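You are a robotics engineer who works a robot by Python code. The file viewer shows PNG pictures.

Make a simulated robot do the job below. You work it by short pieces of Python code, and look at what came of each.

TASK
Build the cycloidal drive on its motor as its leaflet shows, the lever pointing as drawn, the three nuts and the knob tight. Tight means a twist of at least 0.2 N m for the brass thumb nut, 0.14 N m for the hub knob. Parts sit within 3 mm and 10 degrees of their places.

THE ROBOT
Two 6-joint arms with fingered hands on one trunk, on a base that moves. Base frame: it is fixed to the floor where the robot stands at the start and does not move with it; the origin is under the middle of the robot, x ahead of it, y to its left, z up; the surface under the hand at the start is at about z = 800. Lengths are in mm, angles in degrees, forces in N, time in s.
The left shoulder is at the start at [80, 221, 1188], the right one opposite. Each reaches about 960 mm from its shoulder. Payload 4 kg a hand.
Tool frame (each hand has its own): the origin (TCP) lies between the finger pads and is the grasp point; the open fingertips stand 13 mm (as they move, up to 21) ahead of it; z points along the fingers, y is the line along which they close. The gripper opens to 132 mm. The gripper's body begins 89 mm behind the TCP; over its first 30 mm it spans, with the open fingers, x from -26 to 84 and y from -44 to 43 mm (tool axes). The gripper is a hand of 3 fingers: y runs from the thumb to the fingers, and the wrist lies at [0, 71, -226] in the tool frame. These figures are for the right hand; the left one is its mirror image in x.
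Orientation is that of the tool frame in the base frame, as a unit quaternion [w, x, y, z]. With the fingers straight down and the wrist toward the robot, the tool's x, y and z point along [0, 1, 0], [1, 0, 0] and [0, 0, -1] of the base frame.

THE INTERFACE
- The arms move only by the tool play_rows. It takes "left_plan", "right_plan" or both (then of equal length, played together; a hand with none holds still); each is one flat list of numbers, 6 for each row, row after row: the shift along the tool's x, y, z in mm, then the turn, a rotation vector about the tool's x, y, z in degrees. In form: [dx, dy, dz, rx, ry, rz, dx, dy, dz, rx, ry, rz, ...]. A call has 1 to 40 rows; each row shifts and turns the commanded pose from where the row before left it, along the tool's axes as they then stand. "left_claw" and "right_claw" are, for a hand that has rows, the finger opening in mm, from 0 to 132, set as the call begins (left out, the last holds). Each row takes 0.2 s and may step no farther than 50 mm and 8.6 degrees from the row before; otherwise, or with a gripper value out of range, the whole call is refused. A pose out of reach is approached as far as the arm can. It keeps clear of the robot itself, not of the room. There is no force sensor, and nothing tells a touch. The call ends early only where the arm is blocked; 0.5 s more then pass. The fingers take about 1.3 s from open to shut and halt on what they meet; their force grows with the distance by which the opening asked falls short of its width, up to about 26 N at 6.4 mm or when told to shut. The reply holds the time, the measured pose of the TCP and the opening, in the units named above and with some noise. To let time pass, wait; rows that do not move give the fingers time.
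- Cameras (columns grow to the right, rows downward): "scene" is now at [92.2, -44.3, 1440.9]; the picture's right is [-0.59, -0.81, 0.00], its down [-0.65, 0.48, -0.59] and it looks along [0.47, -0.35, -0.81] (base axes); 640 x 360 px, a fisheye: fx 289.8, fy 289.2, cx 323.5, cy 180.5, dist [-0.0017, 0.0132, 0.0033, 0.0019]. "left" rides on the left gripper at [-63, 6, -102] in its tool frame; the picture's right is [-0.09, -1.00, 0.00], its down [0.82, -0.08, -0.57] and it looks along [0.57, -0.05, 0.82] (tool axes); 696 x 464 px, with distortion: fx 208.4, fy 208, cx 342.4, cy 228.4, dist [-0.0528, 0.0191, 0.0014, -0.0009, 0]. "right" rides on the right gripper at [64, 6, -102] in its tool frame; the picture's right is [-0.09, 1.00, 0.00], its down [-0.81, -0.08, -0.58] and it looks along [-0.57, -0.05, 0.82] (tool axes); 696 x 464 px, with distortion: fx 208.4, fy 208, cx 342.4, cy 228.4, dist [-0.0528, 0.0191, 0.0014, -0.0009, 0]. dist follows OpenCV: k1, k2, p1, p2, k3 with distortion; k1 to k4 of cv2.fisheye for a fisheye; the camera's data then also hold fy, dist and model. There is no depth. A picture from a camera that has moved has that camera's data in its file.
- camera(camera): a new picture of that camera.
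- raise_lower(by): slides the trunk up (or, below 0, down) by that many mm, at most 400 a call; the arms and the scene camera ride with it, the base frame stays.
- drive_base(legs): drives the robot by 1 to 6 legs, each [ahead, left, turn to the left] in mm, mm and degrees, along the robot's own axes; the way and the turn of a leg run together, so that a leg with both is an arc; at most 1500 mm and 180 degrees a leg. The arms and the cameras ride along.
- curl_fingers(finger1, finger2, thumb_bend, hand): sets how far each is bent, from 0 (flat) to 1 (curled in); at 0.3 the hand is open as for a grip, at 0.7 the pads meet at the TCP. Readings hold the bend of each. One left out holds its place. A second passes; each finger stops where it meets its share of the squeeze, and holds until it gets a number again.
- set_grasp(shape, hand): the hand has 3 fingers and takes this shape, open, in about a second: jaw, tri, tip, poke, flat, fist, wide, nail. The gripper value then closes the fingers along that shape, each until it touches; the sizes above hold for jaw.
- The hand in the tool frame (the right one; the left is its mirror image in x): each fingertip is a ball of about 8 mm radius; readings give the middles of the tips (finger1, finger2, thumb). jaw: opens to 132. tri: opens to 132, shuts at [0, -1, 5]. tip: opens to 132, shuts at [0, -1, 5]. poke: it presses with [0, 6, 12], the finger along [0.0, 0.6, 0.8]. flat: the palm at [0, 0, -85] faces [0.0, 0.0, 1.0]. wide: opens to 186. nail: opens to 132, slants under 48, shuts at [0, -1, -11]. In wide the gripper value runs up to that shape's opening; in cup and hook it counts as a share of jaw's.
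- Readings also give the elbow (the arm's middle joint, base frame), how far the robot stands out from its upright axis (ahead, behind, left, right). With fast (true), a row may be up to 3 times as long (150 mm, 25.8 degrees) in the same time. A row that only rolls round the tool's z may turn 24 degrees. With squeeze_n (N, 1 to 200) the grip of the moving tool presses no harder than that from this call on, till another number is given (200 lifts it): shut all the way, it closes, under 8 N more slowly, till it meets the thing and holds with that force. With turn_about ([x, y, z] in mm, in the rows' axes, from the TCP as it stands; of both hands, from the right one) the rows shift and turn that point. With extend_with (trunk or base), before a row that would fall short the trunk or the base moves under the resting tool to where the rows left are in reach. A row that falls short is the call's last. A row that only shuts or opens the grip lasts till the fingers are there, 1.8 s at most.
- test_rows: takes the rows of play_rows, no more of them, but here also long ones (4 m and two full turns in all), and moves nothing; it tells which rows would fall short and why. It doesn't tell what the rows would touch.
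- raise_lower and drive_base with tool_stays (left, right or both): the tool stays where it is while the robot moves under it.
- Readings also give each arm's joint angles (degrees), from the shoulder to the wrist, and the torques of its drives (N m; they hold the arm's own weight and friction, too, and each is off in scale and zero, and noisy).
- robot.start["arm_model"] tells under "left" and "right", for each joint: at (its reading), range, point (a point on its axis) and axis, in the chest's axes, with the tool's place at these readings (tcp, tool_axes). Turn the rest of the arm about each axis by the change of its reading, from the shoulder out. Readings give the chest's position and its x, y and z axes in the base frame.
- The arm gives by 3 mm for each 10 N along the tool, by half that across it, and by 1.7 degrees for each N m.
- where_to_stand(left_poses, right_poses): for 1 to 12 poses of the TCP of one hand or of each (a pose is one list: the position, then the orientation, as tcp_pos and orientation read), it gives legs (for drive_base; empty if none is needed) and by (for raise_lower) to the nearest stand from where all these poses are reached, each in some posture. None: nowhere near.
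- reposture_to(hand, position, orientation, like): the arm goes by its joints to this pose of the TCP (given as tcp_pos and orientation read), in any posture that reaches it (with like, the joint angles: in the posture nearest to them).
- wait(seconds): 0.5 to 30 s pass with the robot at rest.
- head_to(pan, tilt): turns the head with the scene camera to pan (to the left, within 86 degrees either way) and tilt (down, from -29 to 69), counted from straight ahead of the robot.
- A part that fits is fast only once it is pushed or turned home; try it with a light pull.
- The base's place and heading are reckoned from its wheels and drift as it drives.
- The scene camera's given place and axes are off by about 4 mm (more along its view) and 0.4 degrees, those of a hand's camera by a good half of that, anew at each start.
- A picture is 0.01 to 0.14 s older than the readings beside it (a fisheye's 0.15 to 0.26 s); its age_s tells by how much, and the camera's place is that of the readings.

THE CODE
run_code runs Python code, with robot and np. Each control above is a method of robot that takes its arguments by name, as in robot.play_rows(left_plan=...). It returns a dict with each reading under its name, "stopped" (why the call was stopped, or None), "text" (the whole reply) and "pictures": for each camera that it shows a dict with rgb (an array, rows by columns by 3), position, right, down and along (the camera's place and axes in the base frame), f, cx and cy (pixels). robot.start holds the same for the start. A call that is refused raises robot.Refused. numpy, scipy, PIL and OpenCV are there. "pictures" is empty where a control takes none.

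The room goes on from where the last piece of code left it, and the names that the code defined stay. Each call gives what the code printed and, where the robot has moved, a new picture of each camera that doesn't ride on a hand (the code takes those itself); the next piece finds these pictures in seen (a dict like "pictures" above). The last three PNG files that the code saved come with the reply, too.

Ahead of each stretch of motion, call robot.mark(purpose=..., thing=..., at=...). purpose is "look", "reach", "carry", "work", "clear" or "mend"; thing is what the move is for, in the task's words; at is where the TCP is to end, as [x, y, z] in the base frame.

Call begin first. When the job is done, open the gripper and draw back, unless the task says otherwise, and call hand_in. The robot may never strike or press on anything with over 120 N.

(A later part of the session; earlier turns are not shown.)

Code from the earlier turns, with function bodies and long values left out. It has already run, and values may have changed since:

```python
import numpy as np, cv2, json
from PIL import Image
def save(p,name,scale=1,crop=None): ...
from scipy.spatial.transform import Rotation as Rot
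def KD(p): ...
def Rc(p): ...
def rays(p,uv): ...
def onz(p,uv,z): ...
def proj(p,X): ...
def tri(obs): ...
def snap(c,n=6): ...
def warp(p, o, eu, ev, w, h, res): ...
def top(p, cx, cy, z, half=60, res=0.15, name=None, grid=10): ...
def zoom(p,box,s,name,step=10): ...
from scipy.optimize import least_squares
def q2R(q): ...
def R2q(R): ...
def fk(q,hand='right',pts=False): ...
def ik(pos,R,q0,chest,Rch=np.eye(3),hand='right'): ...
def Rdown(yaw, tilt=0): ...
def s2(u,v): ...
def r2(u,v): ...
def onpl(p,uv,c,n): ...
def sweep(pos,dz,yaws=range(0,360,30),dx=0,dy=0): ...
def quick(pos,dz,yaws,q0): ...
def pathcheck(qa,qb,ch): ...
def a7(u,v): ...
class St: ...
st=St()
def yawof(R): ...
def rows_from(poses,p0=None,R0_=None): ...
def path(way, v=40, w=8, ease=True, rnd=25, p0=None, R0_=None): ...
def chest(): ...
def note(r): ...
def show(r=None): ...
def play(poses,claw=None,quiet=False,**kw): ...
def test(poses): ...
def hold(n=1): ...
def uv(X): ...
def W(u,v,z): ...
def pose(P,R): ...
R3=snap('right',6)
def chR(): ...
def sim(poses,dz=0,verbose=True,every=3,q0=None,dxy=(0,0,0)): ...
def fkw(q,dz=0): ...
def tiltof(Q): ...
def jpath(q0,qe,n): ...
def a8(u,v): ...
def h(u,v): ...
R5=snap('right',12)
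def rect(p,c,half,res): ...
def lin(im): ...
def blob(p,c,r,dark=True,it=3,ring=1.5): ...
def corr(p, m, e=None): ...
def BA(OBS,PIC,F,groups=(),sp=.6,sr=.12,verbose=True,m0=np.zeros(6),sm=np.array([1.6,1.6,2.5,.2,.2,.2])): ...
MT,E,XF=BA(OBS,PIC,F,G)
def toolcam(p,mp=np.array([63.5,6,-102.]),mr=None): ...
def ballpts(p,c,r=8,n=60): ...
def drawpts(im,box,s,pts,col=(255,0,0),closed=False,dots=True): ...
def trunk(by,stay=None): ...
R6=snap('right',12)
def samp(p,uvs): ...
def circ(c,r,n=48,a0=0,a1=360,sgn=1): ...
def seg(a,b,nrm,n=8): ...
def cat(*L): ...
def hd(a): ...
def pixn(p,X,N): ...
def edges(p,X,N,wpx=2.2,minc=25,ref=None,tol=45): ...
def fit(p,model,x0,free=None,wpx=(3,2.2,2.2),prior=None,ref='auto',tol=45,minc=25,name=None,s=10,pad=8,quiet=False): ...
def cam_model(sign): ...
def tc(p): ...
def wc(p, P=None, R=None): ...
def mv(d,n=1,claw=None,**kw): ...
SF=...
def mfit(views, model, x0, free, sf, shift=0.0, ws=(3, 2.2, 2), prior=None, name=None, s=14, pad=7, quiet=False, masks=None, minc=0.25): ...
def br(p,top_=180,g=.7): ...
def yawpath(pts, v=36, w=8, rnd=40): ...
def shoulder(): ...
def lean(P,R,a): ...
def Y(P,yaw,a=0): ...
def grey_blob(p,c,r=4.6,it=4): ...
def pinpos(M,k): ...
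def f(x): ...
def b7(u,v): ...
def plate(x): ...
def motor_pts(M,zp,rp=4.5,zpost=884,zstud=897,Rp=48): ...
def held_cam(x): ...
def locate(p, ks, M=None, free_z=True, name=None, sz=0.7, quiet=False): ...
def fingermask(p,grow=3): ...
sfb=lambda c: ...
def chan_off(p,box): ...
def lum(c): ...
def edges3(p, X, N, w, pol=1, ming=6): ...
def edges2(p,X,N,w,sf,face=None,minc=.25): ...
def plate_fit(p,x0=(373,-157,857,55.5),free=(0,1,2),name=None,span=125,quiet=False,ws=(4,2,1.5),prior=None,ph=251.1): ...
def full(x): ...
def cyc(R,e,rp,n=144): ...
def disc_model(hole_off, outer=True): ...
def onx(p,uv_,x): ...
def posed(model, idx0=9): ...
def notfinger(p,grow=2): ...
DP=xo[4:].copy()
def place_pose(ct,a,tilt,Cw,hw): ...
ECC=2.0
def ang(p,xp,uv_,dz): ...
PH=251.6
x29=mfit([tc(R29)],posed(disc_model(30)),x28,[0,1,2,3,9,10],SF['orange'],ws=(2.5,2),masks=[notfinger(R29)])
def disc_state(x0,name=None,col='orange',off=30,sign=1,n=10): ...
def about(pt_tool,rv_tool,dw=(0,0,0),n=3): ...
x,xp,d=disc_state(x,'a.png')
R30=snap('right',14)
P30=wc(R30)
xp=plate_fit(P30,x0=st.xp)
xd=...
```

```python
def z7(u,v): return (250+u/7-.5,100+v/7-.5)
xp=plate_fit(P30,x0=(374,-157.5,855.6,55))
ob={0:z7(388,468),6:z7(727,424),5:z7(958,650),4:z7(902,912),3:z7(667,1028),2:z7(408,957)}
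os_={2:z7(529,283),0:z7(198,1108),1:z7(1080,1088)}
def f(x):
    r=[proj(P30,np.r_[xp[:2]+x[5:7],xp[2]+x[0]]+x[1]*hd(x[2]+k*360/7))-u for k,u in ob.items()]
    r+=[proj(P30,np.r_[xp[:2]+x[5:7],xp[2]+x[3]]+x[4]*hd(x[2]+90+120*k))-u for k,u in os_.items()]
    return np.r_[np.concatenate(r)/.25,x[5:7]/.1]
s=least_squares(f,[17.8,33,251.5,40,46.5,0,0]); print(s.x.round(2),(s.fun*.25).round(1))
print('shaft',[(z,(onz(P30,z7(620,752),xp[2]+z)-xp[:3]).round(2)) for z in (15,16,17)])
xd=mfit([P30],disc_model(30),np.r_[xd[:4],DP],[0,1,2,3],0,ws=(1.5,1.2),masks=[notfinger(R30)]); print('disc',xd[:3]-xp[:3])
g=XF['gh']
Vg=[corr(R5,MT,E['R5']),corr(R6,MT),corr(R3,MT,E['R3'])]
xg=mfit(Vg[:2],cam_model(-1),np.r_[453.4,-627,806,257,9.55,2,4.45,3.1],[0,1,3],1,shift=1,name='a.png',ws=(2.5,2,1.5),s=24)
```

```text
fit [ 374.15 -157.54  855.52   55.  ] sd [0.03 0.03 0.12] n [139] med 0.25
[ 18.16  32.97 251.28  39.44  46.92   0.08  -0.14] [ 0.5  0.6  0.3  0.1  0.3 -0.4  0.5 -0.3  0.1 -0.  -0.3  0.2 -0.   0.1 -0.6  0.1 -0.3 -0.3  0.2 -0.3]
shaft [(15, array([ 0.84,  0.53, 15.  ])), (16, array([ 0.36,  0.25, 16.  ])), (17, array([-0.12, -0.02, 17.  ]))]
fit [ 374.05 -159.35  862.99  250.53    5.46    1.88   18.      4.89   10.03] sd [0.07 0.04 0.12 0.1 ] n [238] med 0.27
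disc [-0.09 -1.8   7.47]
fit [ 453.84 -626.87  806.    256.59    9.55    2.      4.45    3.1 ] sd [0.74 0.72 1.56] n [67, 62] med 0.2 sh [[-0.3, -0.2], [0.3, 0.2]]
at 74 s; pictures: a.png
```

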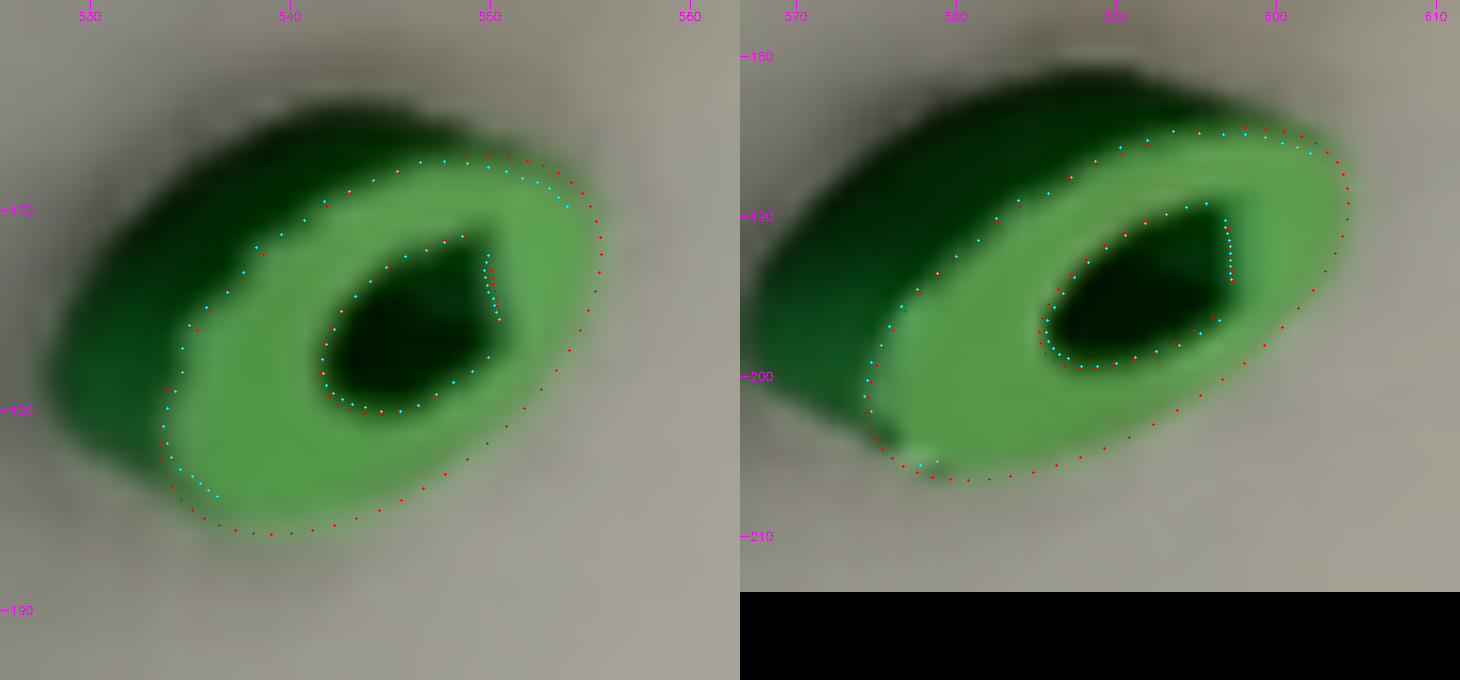

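```python
PH=251.3; st.xp=xp.copy()
GC=np.array([453.8,-626.9,0])
robot.mark(purpose='reach',thing='green cam',at=[453.8,-626.9,814])
ps=path([Y(st.p+[0,0,32],132,2),Y(W(420,-200,925),134),Y(W(500,-420,890),138),Y(GC+[0,0,850],140),Y(GC+[0,0,838],140)],v=40,w=8,rnd=30)
w,_=sim(ps); t=test(ps+[Y(GC+[0,0,812],140)]); print(t[:200])
if w<1 and 'every row' in t:
    play(ps[:3],quiet=True); play(ps[3:],claw=26)
    R31=snap('right',12); P31=wc(R31)
    xg=mfit([P31],cam_model(-1),np.r_[455,-627,806.3,257,9.55,2,4.45,3.1],[0,1,3],SF['green'],ws=(5,3,2))
    xg=mfit([P31],cam_model(-1),xg,[0,1,3,5,6,7],1,name='a.png',ws=(2,1.5),s=24)
    zoom(R31,(200,90,500,300),4,'b.png')
```

```text
0 [400. -34. 910.] 132 [-65.  13.  73. -41. -90. -83.] err 0.0 jump 7
3 [ 413. -138.  924.] 133 [-56.  -1.  93. -40. -88. -95.] err 0.0 jump 5
6 [ 438. -250.  917.] 135 [ -40.  -11.  102.  -37.  -76. -109.] err 0.0 jump 6
9 [ 478. -359.  900.] 137 [ -18.  -13.  101.  -30.  -60. -128.] err 0.0 jump 8
12 [ 547. -433.  875.] 139 [  -2.   -5.   89.  -21.  -49. -146.] err 0.0 jump 7
15 [ 625. -456.  838.] 140 [   2.   10.   66.  -21.  -39. -148.] err 0.0 jump 5
every row is in reach
right fingertips at the last pose, as now bent (base frame): [[416.0, -612.0, 806.0], [434.0, -596.0, 806.0], [482.0, -651.0, 808.0]]
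t 79.1 stop None tcp [ 453.2 -627.4  837.1] d [-0.6 -0.5 -0.9] drot [-0.15  0.06  0.16] yaw 140.2 w 26.1 q [1.5, 9.4, 0.0, 66.4, -20.8, -39.4, -147.9] tau [0.85, 11.76, 0.52, 6.37, -0.17, 0.3, -0.04] chest [-5.3, -207.5, 1546.8]
fit [ 453.5  -624.29  806.3   263.52    9.55    2.      4.45    3.1 ] sd [0.04 0.03 1.51] n [94] med 0.18
fit [ 453.47 -623.94  806.3   263.33    9.55    2.18    4.44    3.  ] sd [0.05 0.05 1.64 0.1  0.05 0.11] n [83] med 0.14
at 79 s; pictures: scene, a.png, b.png
```

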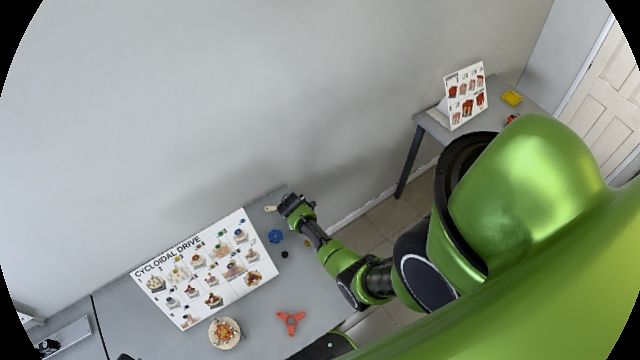

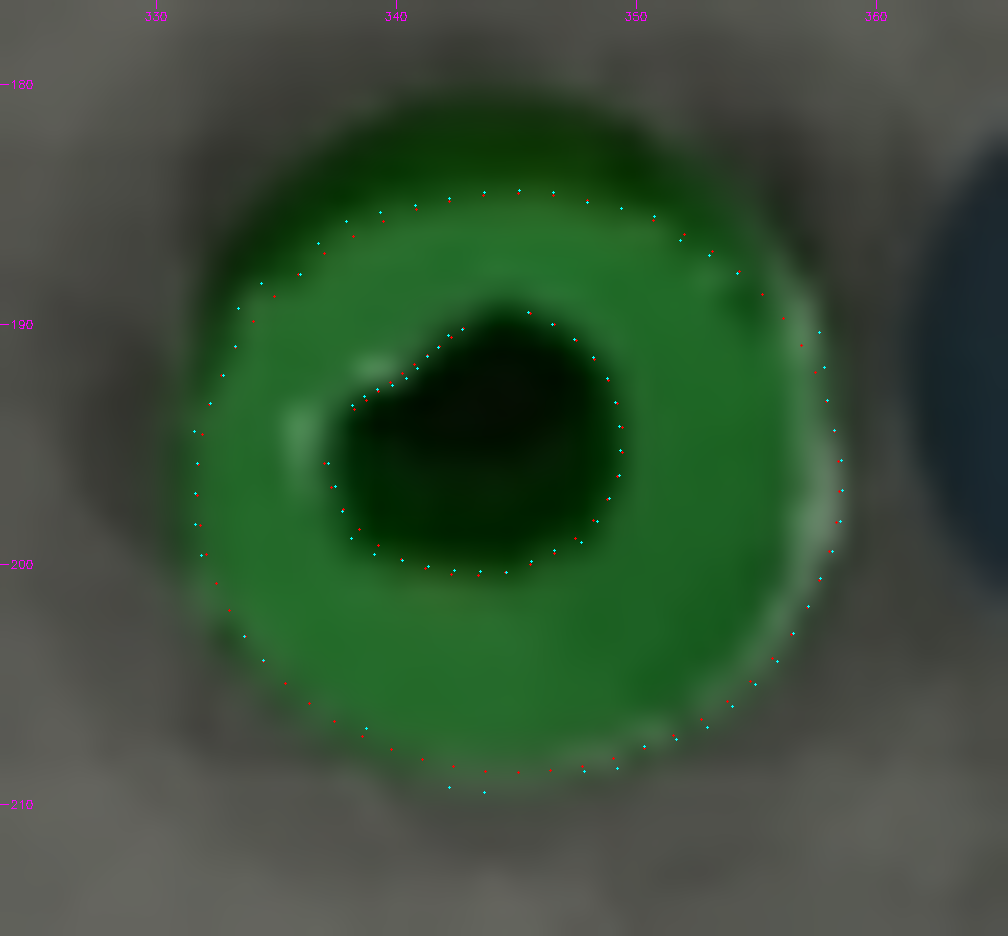

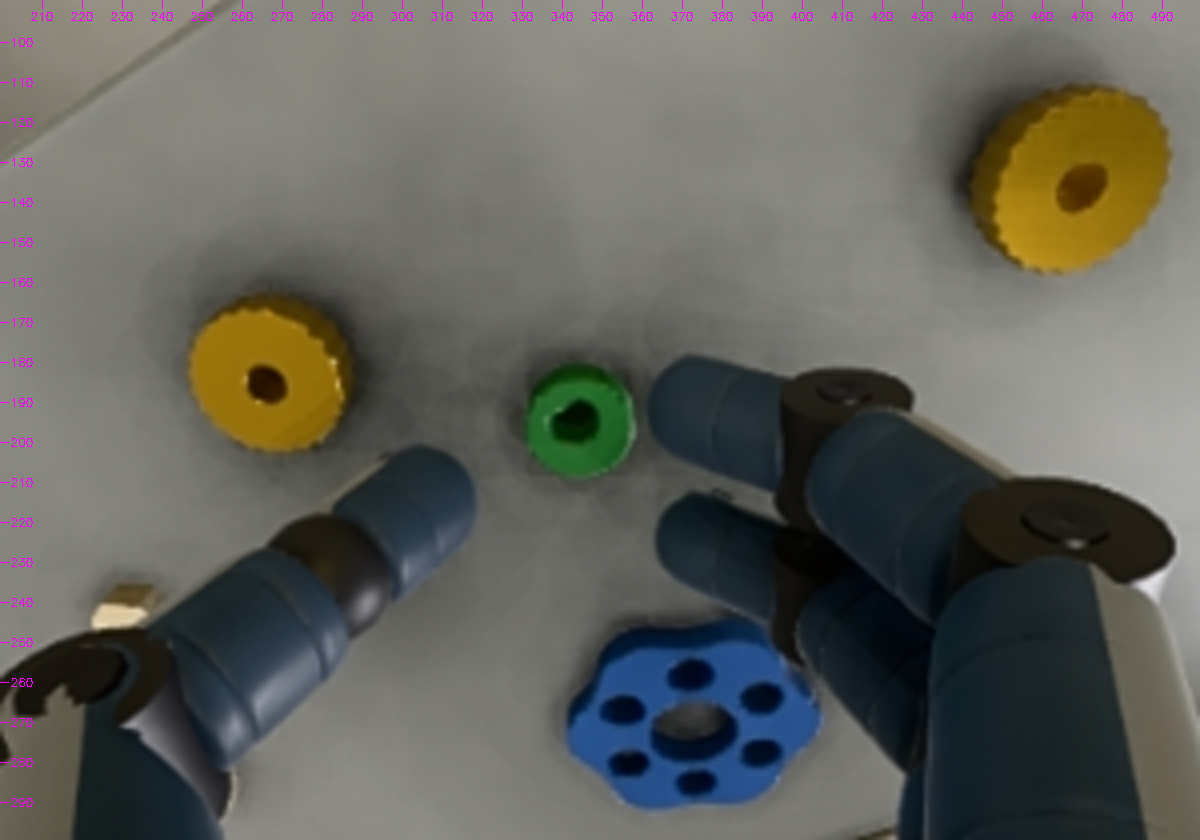

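```python
Pg=np.array([453.5,-624.1,0])-1.4*st.R[:,1]
play(path([([Pg[0],Pg[1],821],st.R)],v=9),quiet=True); R32=snap('right',10); P32=wc(R32)
play(path([([Pg[0],Pg[1],814.0],st.R)],v=4)); R33=snap('right',10); P33=wc(R33)
for P_ in (P32,P33):
    x=mfit([P_],cam_model(-1),np.r_[xg[:4],9.55,2.1,4.44,3.0],[0,1,3],SF['green'],ws=(3,2)); x=mfit([P_],cam_model(-1),x,[0,1,3,7],1,ws=(2,1.5))
print('in tool',st.R.T@(x[:3]-st.p))
xg=mfit([P31,P32,P33],cam_model(-1),x,[0,1,3,5,6,7],1,shift=.6,name='a.png',ws=(2,1.5),s=24)
```

```text
t 82.1 stop None tcp [ 454.5 -625.3  814.5] d [-0.1 -0.3  0.5] drot [-0.21 -0.1   0.31] yaw 140.3 w 26.4 q [1.1, 11.1, 0.0, 60.0, -23.6, -34.9, -144.3] tau [0.98, 10.67, 0.53, 3.94, -0.18, 0.01, 0.01] chest [-4.5, -207.2, 1548.3]
fit [ 453.93 -624.86  806.3   260.44    9.55    2.1     4.44    3.  ] sd [0.04 0.03 1.61] n [94] med 0.18
fit [ 454.05 -624.8   806.3   257.36    9.55    2.1     4.44    2.9 ] sd [0.06 0.05 1.78 0.08] n [74] med 0.23
fit [ 452.91 -625.56  806.3   256.26    9.55    2.1     4.44    3.  ] sd [0.03 0.03 1.66] n [94] med 0.2
fit [ 452.96 -625.68  806.3   255.99    9.55    2.1     4.44    2.7 ] sd [0.06 0.04 1.99 0.09] n [79] med 0.33
in tool [1.56 0.8  7.7 ]
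fit [ 453.44 -624.86  806.3   260.83    9.55    2.02    4.5     2.92] sd [0.42 0.47 1.2  0.06 0.03 0.07] n [82, 72, 78] med 0.23 sh [[0.04, 0.78], [0.5, 0.0], [-0.57, -0.8]]
at 82 s; pictures: scene, a.png
```

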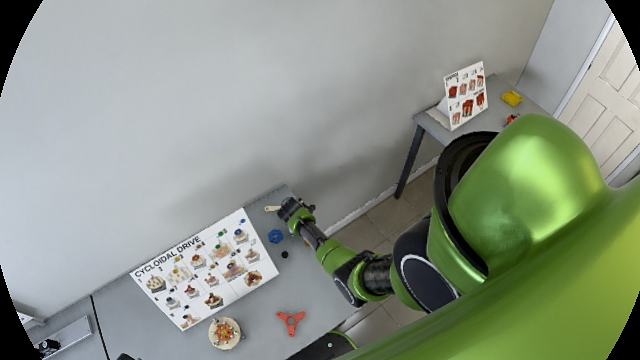

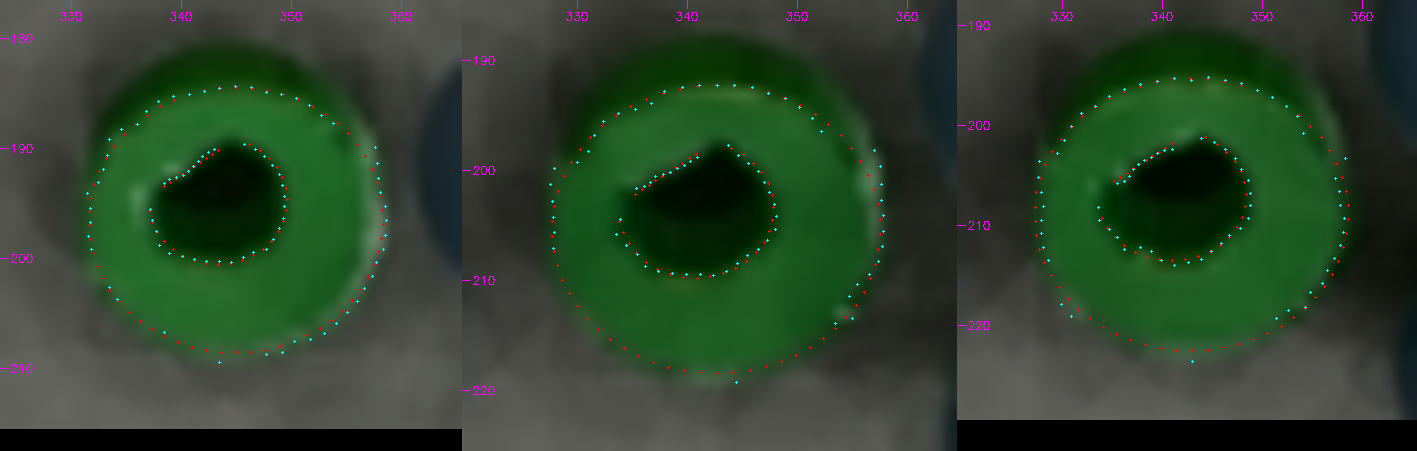

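```python
mv(st.R@[1.1,-0.5,0],1,quiet=True)
play(hold(1),claw=0,squeeze_n=9); R34=snap('right',8)
robot.mark(purpose='carry',thing='green cam',at=[374,-156,885])
play(path([(st.p+[0,0,28],st.R)],v=8))
R35=snap('right',14); print(st.r['right_fingertips'])
Image.fromarray(np.hstack([zoom(br(p,150),(310,175,375,235),11,None,step=5) for p in (R34,R35)])).save('a.png')
x=mfit([tc(R34)],cam_model(-1),np.r_[0.3,1,7.7,-29,9.55,2.02,4.5,2.9],[0,1,3],SF['green'],ws=(2.5,2),masks=[notfinger(R34)]); x=mfit([tc(R34)],cam_model(-1),x,[0,1,3],1,ws=(1.5,),masks=[notfinger(R34)],name='b.png',s=24)
```

```text
t 83.7 stop None tcp [ 455.9 -628.1  814.7] d [ 1.7 -1.9  0.7] drot [-0.31 -0.15  0.31] yaw 140.3 w 11.4 q [1.2, 11.2, 0.0, 59.9, -23.6, -34.8, -144.4] tau [0.5, 9.07, 0.38, 3.86, 0.06, -0.27, -0.06] chest [-4.3, -207.3, 1548.3]
t 85.1 stop None tcp [ 453.4 -627.1  841.6] d [-0.8 -0.9 -0.4] drot [-0.1  -0.05  0.31] yaw 140.3 w 8.6 q [1.2, 9.0, 0.0, 67.6, -20.6, -40.2, -148.0] tau [1.04, 11.63, 0.45, 6.24, -0.11, 0.26, -0.05] chest [-4.1, -207.5, 1548.3]
[[11.6, 10.9, 4.3], [-11.8, 9.2, 4.0], [-0.8, -8.1, 2.5]]
fit [  1.49   1.91   7.7  -38.03   9.55   2.02   4.5    2.9 ] sd [0.12 0.25 4.02] n [11] med 0.13
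fit [  1.8    1.36   7.7  -21.53   9.55   2.02   4.5    2.9 ] sd [0.07 0.22 4.34] n [10] med 0.12
at 85 s; pictures: scene, a.png, b.png
```

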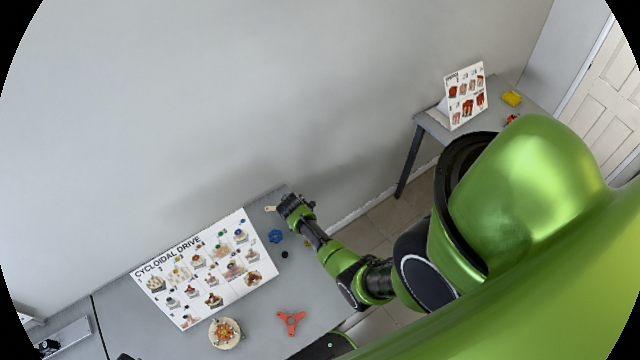

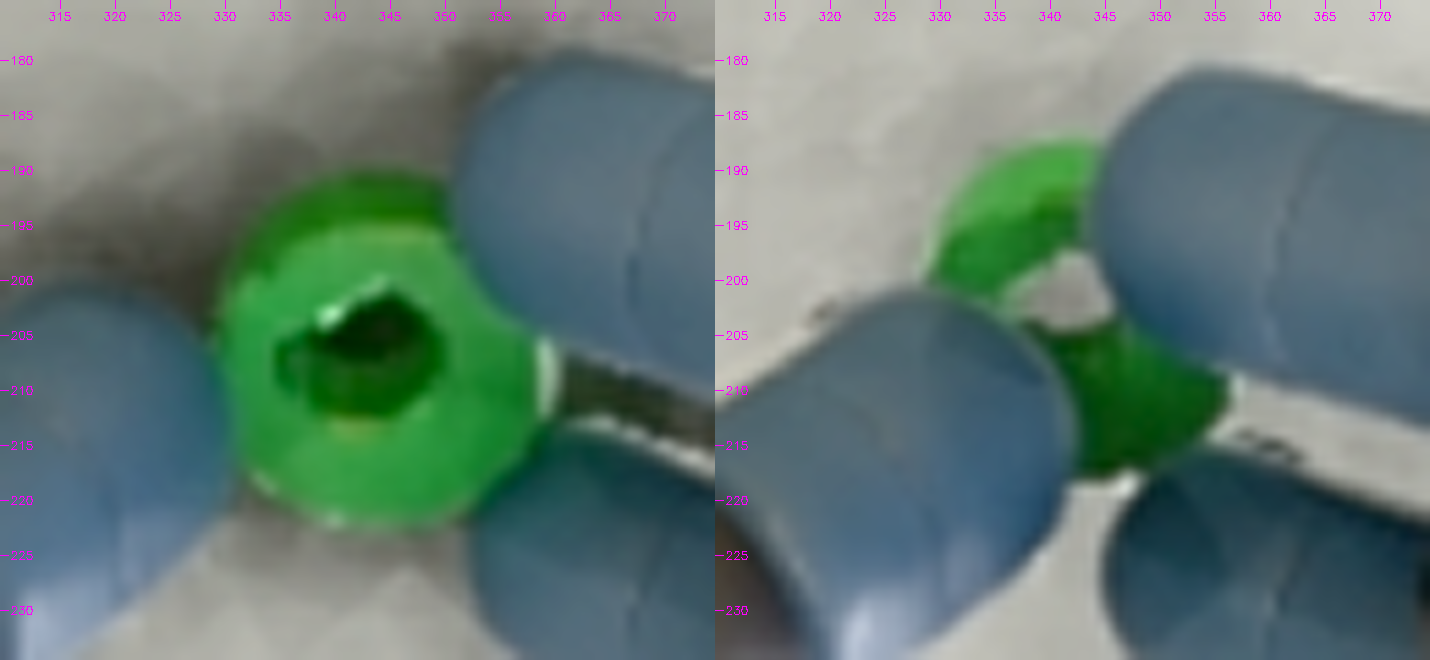

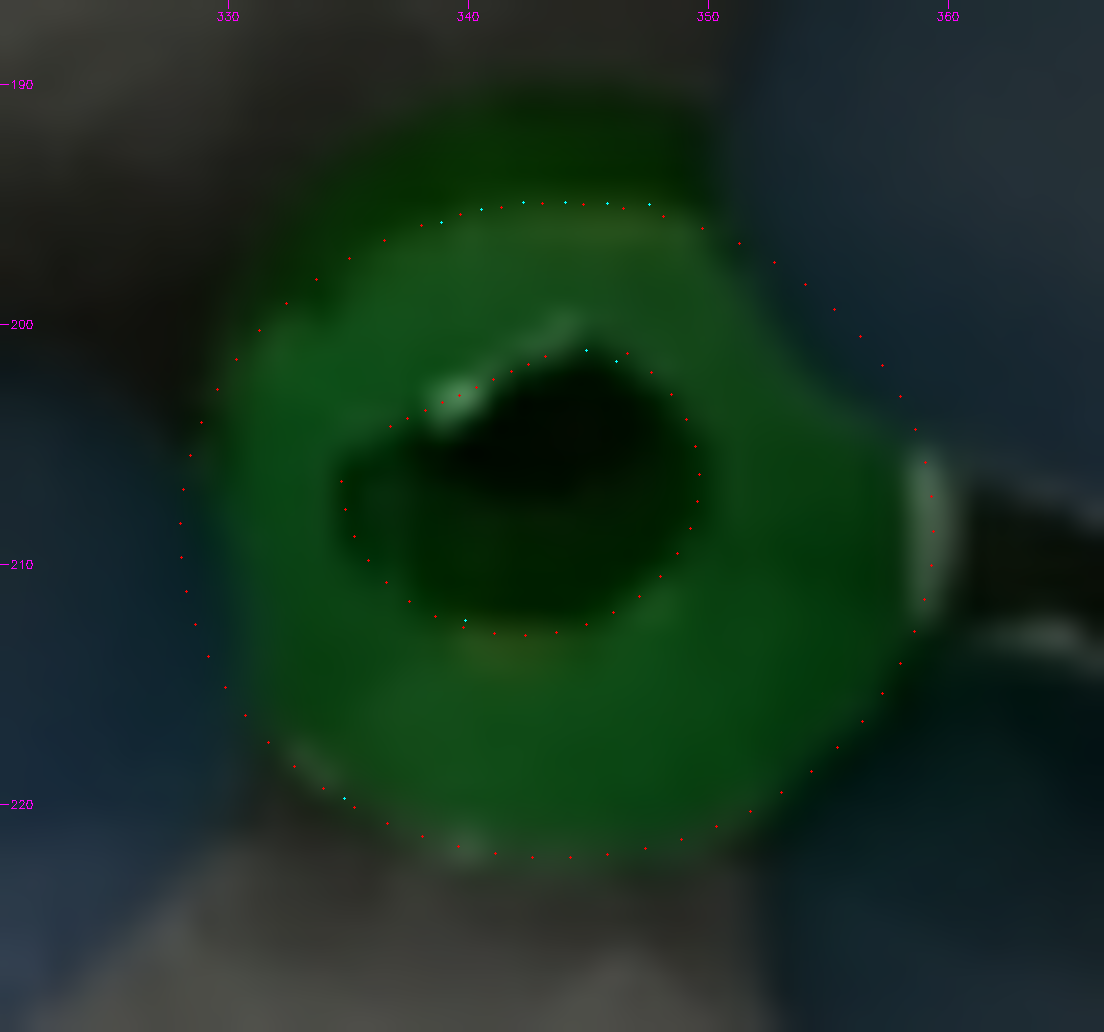

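```python
def held_green(x):
    c=np.array(x[:3]); d=hd(x[3]); hc=c+2.0*d; t=np.cross([0,0,1],d); dn=np.array([0,0,6.0])
    X,N=cat(circ(c+dn,9.75,14,-62,2),circ(c+[0,0,.3],9.7,5,165,180),circ(c+[0,0,.3],9.7,7,103,132),seg(hc+2.9*d-2.2*t+[0,0,.4],hc+2.9*d+2.4*t+[0,0,.4],-d,10),circ(hc+dn,4.25,8,135,205,-1))
    R=Rot.from_rotvec(np.radians([x[4],x[5],0])).as_matrix(); return (X-c)@R.T+c,N@R.T
xh=mfit([tc(R35)],held_green,[2.4,0.3,11,-29,0,0],[0,1,2,3,4,5],-1,ws=(2.5,1.8,1.5),name='a.png',s=28,prior={2:(11,.7),4:(0,3),5:(0,3)},minc=5)
xh2=mfit([tc(R35)],held_green,[2.4,0.3,11,-29,0,0],[0,1,3],-1,ws=(2.5,1.8,1.5),minc=5)
for x in (xh,xh2):
    R=Rot.from_rotvec(np.radians([x[4],x[5],0])).as_matrix(); print('hole bottom',x[:3]+R@(2*hd(x[3])+[0,0,6.3]))
```

```text
fit [  1.54   0.35  12.78 -31.06  -6.65   0.87] sd [0.26 0.18 0.62 3.07 2.35 1.42] n [44] med 0.15
fit [  2.56   0.72  11.   -26.38   0.     0.  ] sd [0.06 0.12 2.54] n [40] med 0.2
hole bottom [ 3.35  0.05 19.13]
hole bottom [ 4.35 -0.17 17.3 ]
at 85 s; pictures: a.png
```

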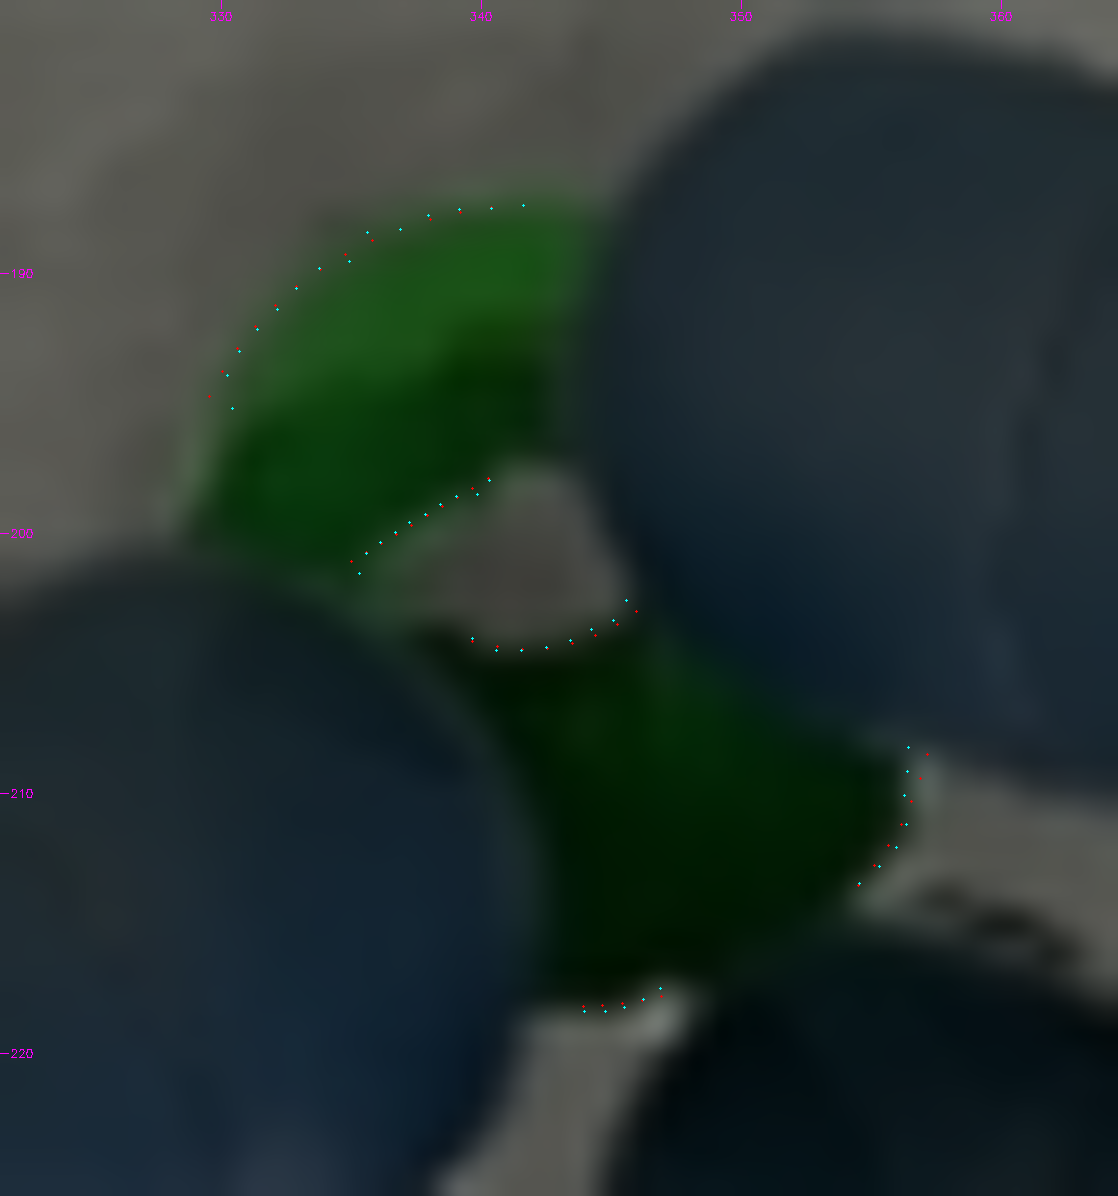

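```python
hb=[3.5,0.0,18.8]; tl=(-4,0.5); ag=-29
T,Rr=place_pose(hb,ag,tl,st.xp[:3]+[0,0,16.8+4.5],PH)
ps=path([Y(W(520,-425,895),139),Y(W(420,-200,922),136),(T+[0,0,28]+W(0,-35,0),Rr),(T+[0,0,26],Rr),(T,Rr)],v=36,w=8,rnd=14)
w,_=sim(ps); t=test(ps); print(t[:200])
if w<1 and 'every row' in t:
    play(ps)
    R36=snap('right',14); P36=wc(R36); zoom(R36,(250,100,440,270),7,'a.png'); print(st.r['right_fingertips'])
    xp=plate_fit(P36,x0=st.xp); print('shaft top - hole',xp[:3]+[0,0,16.8]-(st.p+st.R@hb))
    zoom(br(R36,200),(315,175,370,230),20,'b.png',step=5)
```

```text
0 [ 610. -451.  850.] 140 [   1.    6.   72.  -20.  -42. -148.] err 0.0 jump 5
3 [ 520. -422.  894.] 139 [  -4.   -9.   97.  -22.  -53. -145.] err 0.0 jump 7
6 [ 476. -327.  907.] 138 [ -24.  -12.  102.  -32.  -64. -124.] err 0.0 jump 7
9 [ 434. -231.  918.] 136 [ -43.  -10.  101.  -38.  -78. -107.] err 0.0 jump 6
12 [ 412. -128.  923.] 134 [-58.   1.  91. -42. -88. -94.] err 0.0 jump 5
15 [405. -31. 913.] 132 [-66.  15.  71. -44. -91. -83.] err 0.0 jump 8
16 [405. -31. 896.] 132 [-66.  15.  67. -44. -88. -80.] err 0.0 jump 4
every row is in reach
right fingertips at the last pose, as now bent (base frame): [[359.0, -155.0, 889.0], [378.0, -140.0, 889.0], [381.0, -161.0, 892.0]]
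t 89.0 stop None tcp [ 374.7 -153.7  893.6] d [-1.   0.6 -2. ] drot [-0.28  0.09 -0.07] yaw 132.2 w 8.6 q [-66.3, 15.5, 0.0, 66.9, -43.9, -88.6, -80.2] tau [0.29, 13.54, 0.37, 6.11, -0.62, -0.11, 0.02] chest [-5.0, -208.0, 1548.1]
[[11.6, 10.9, 4.3], [-11.8, 9.2, 4.0], [-0.8, -8.1, 2.5]]
fit [ 374.6  -158.21  855.79   55.  ] sd [0.02 0.02 0.07] n [169] med 0.14
shaft top - hole [ 0.46 -0.67 -4.23]
at 89 s; pictures: scene, a.png, b.png
```

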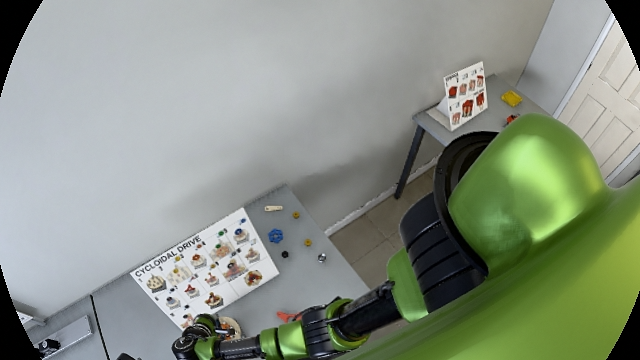

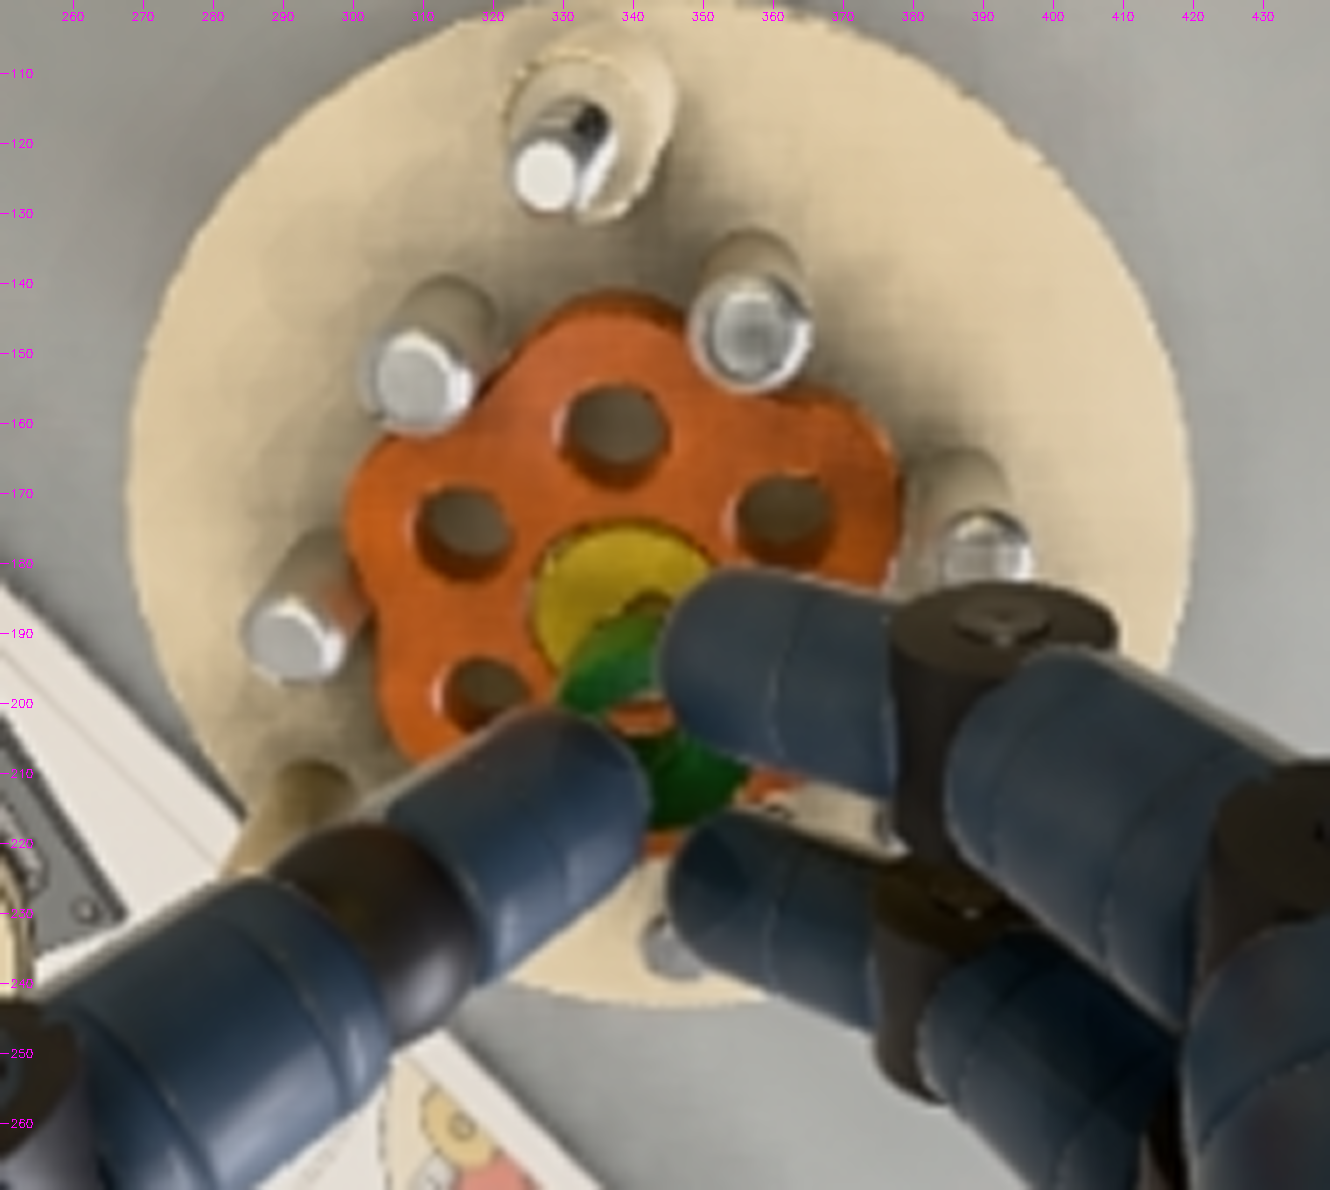

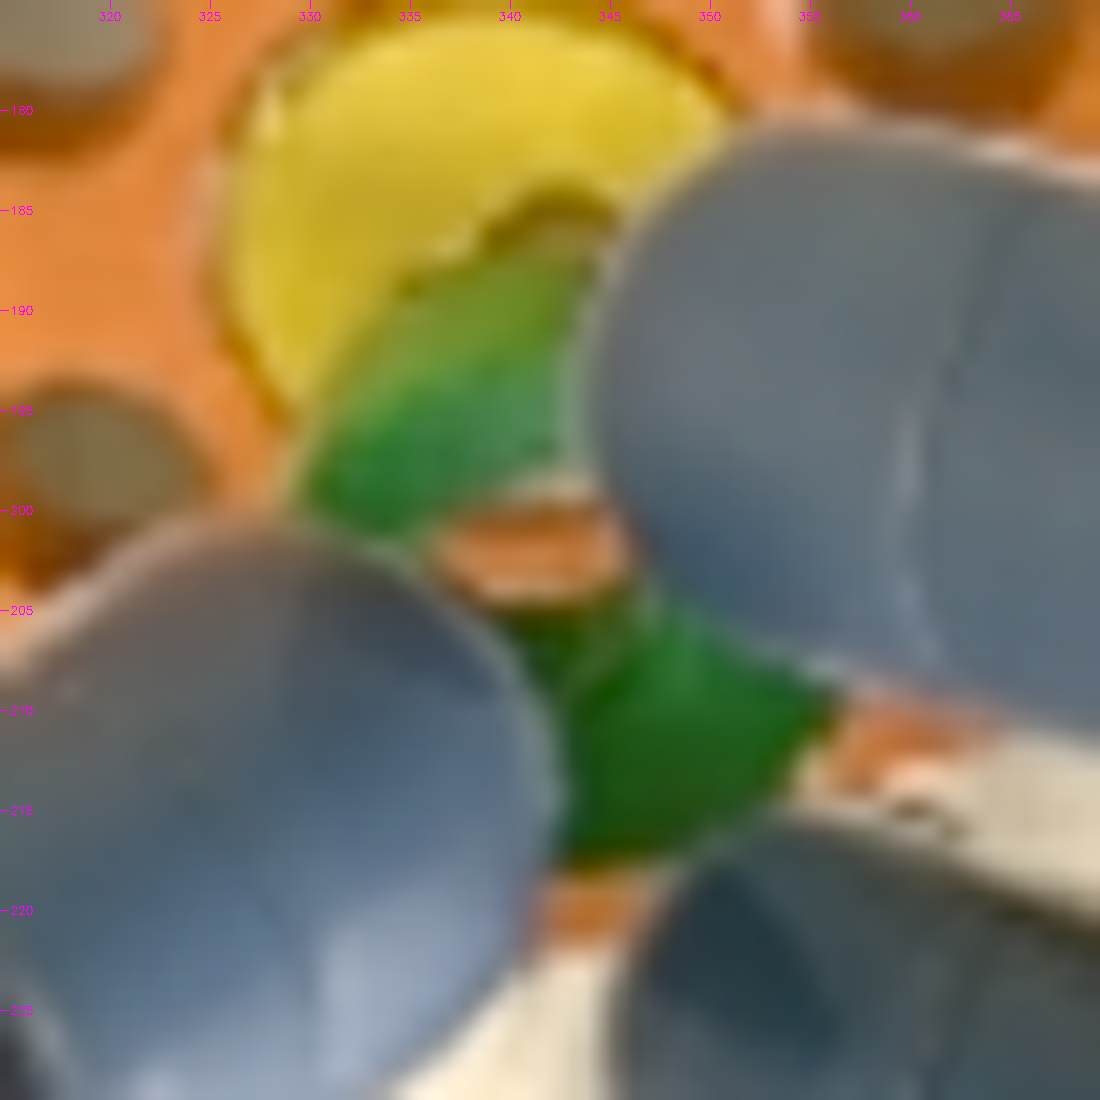

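```python
def shaft_err(hb,dz,n=10):
    p=snap('right',n); P=wc(p); xp=plate_fit(P,x0=st.xp,quiet=True); d=xp[:3]+[0,0,dz]-(st.p+st.R@np.array(hb)); st.last=p; print('plate',xp[:3].round(2),'target - held',d.round(2)); return d,xp
mv([0.46,-0.67,-3.3],2)
d,xp=shaft_err(hb,16.8)
if np.hypot(d[0],d[1])>.3:
    mv([d[0],d[1],0],1); d,xp=shaft_err(hb,16.8)
R37=st.last
if np.hypot(d[0],d[1])<.45:
    mv([0,0,-4],3); d,xp=shaft_err(hb,16.8)
Image.fromarray(np.hstack([zoom(br(p,200),(315,175,370,230),13,None,step=5) for p in (R37,st.last)])).save('a.png')
```

```text
t 90.1 stop None tcp [ 376.1 -155.4  890.2] d [-0.1 -0.4 -2.1] drot [-0.13  0.02 -0.21] yaw 132.1 w 8.6 q [-66.1, 15.6, 0.0, 66.2, -44.0, -87.9, -79.8] tau [0.93, 14.19, 0.64, 5.85, -0.54, -0.25, -0.03] chest [-4.7, -207.5, 1548.1]
plate [ 373.54 -158.15  855.94] target - held [-1.07  0.07 -0.78]
t 90.6 stop None tcp [ 375.6 -155.9  890.5] d [ 0.5 -1.  -1.8] drot [-0.13  0.02 -0.21] yaw 132.1 w 8.6 q [-66.1, 15.5, 0.0, 66.5, -44.0, -88.0, -79.9] tau [0.7, 13.22, 0.37, 6.01, -0.55, -0.25, -0.04] chest [-4.8, -207.5, 1548.1]
plate [ 372.92 -157.55  855.72] target - held [-0.62  0.6  -1.01]
at 91 s; pictures: scene, a.png
```

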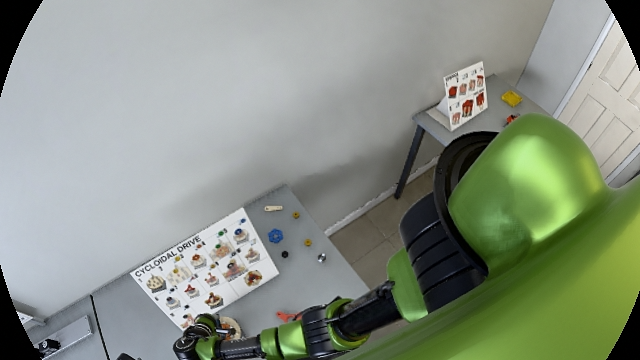

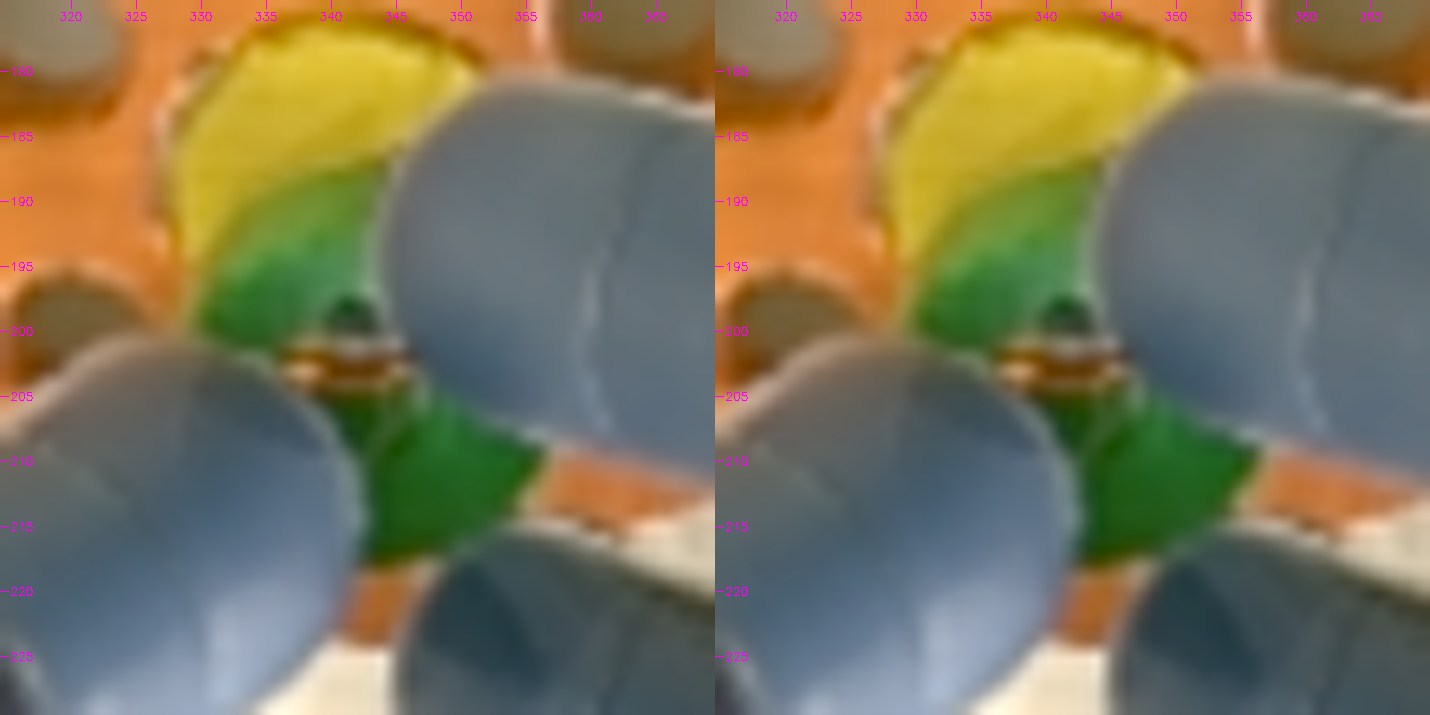

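```python
mv([-0.55,0.55,-0.6],1,quiet=True)
mv([0,0,-4],3); d,xp=shaft_err(hb,16.8)
zoom(br(st.last,200),(315,175,370,230),16,'a.png',step=5); print(st.r['right_fingertips'])
```

```text
t 92.0 stop None tcp [ 374.5 -154.6  887.7] d [-0.1 -0.2 -0. ] drot [-0.13  0.02 -0.21] yaw 132.1 w 8.5 q [-66.3, 15.7, 0.0, 65.4, -44.0, -87.5, -79.2] tau [0.96, 14.56, 0.46, 5.82, -0.46, 0.04, 0.09] chest [-4.8, -207.8, 1548.1]
plate [ 373.49 -157.53  855.15] target - held [0.5  0.07 3.03]
[[11.6, 10.9, 4.3], [-11.8, 9.2, 4.0], [-0.8, -8.1, 2.5]]
at 92 s; pictures: scene, a.png
```

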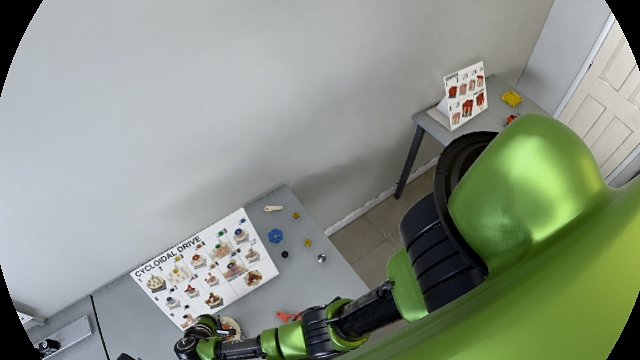

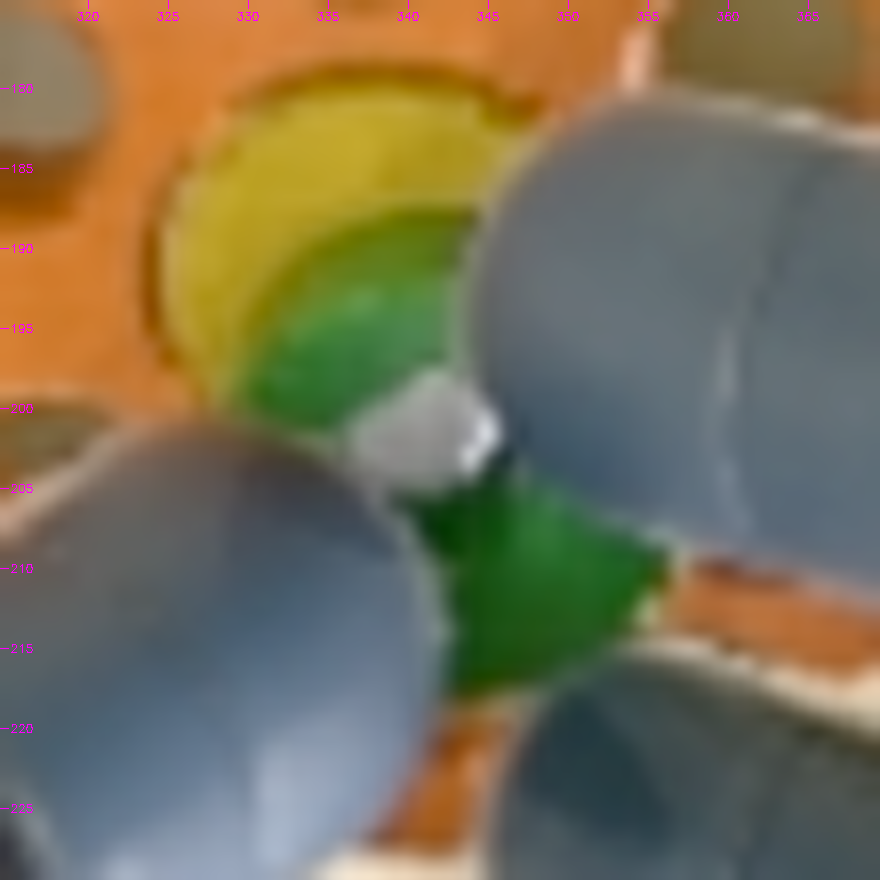

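```python
mv([0.2,0,-2.5],2)
robot.mark(purpose='clear',thing='green cam',at=(st.p+[0,0,35]).tolist())
play([(st.p+[0,0,1.5],st.R)],claw=20)
R38=snap('right',14); P38=wc(R38); xp=plate_fit(P38,x0=st.xp)
box=np.array((310,165,375,230)); s_=18; im=zoom(br(R38,220,.8),tuple(box),s_,None,step=5)
drawpts(im,box,s_,proj(P38,circ(xp[:3]-2*hd(PH)+[0,0,14],9.6)[0])); drawpts(im,box,s_,proj(P38,circ(xp[:3]-2*hd(PH)+[0,0,7.8],9.7,30,160,290)[0]),(0,0,255)); drawpts(im,box,s_,proj(P38,circ(xp[:3]+[0,0,16.8],3,20)[0]),(255,0,255))
Image.fromarray(im).save('a.png')
```

```text
t 92.7 stop None tcp [ 375.5 -154.9  884.5] d [ 0.7 -0.5 -0.7] drot [-0.13  0.02 -0.21] yaw 132.1 w 8.5 q [-66.2, 15.8, 0.0, 64.9, -44.0, -87.2, -78.9] tau [0.77, 14.53, 0.45, 5.64, -0.5, 0.02, 0.08] chest [-4.8, -207.6, 1548.1]
t 93.5 stop None tcp [ 375.9 -156.2  884.6] d [ 1.1 -1.8 -2.1] drot [-0.14  0.03 -0.06] yaw 132.2 w 20.0 q [-66.2, 15.6, 0.0, 65.2, -44.0, -87.2, -79.1] tau [0.34, 13.61, 0.54, 5.9, -0.43, -0.23, -0.05] chest [-4.7, -207.5, 1548.1]
fit [ 373.09 -157.18  855.9    55.  ] sd [0.02 0.02 0.07] n [164] med 0.18
at 93 s; pictures: scene, a.png
```

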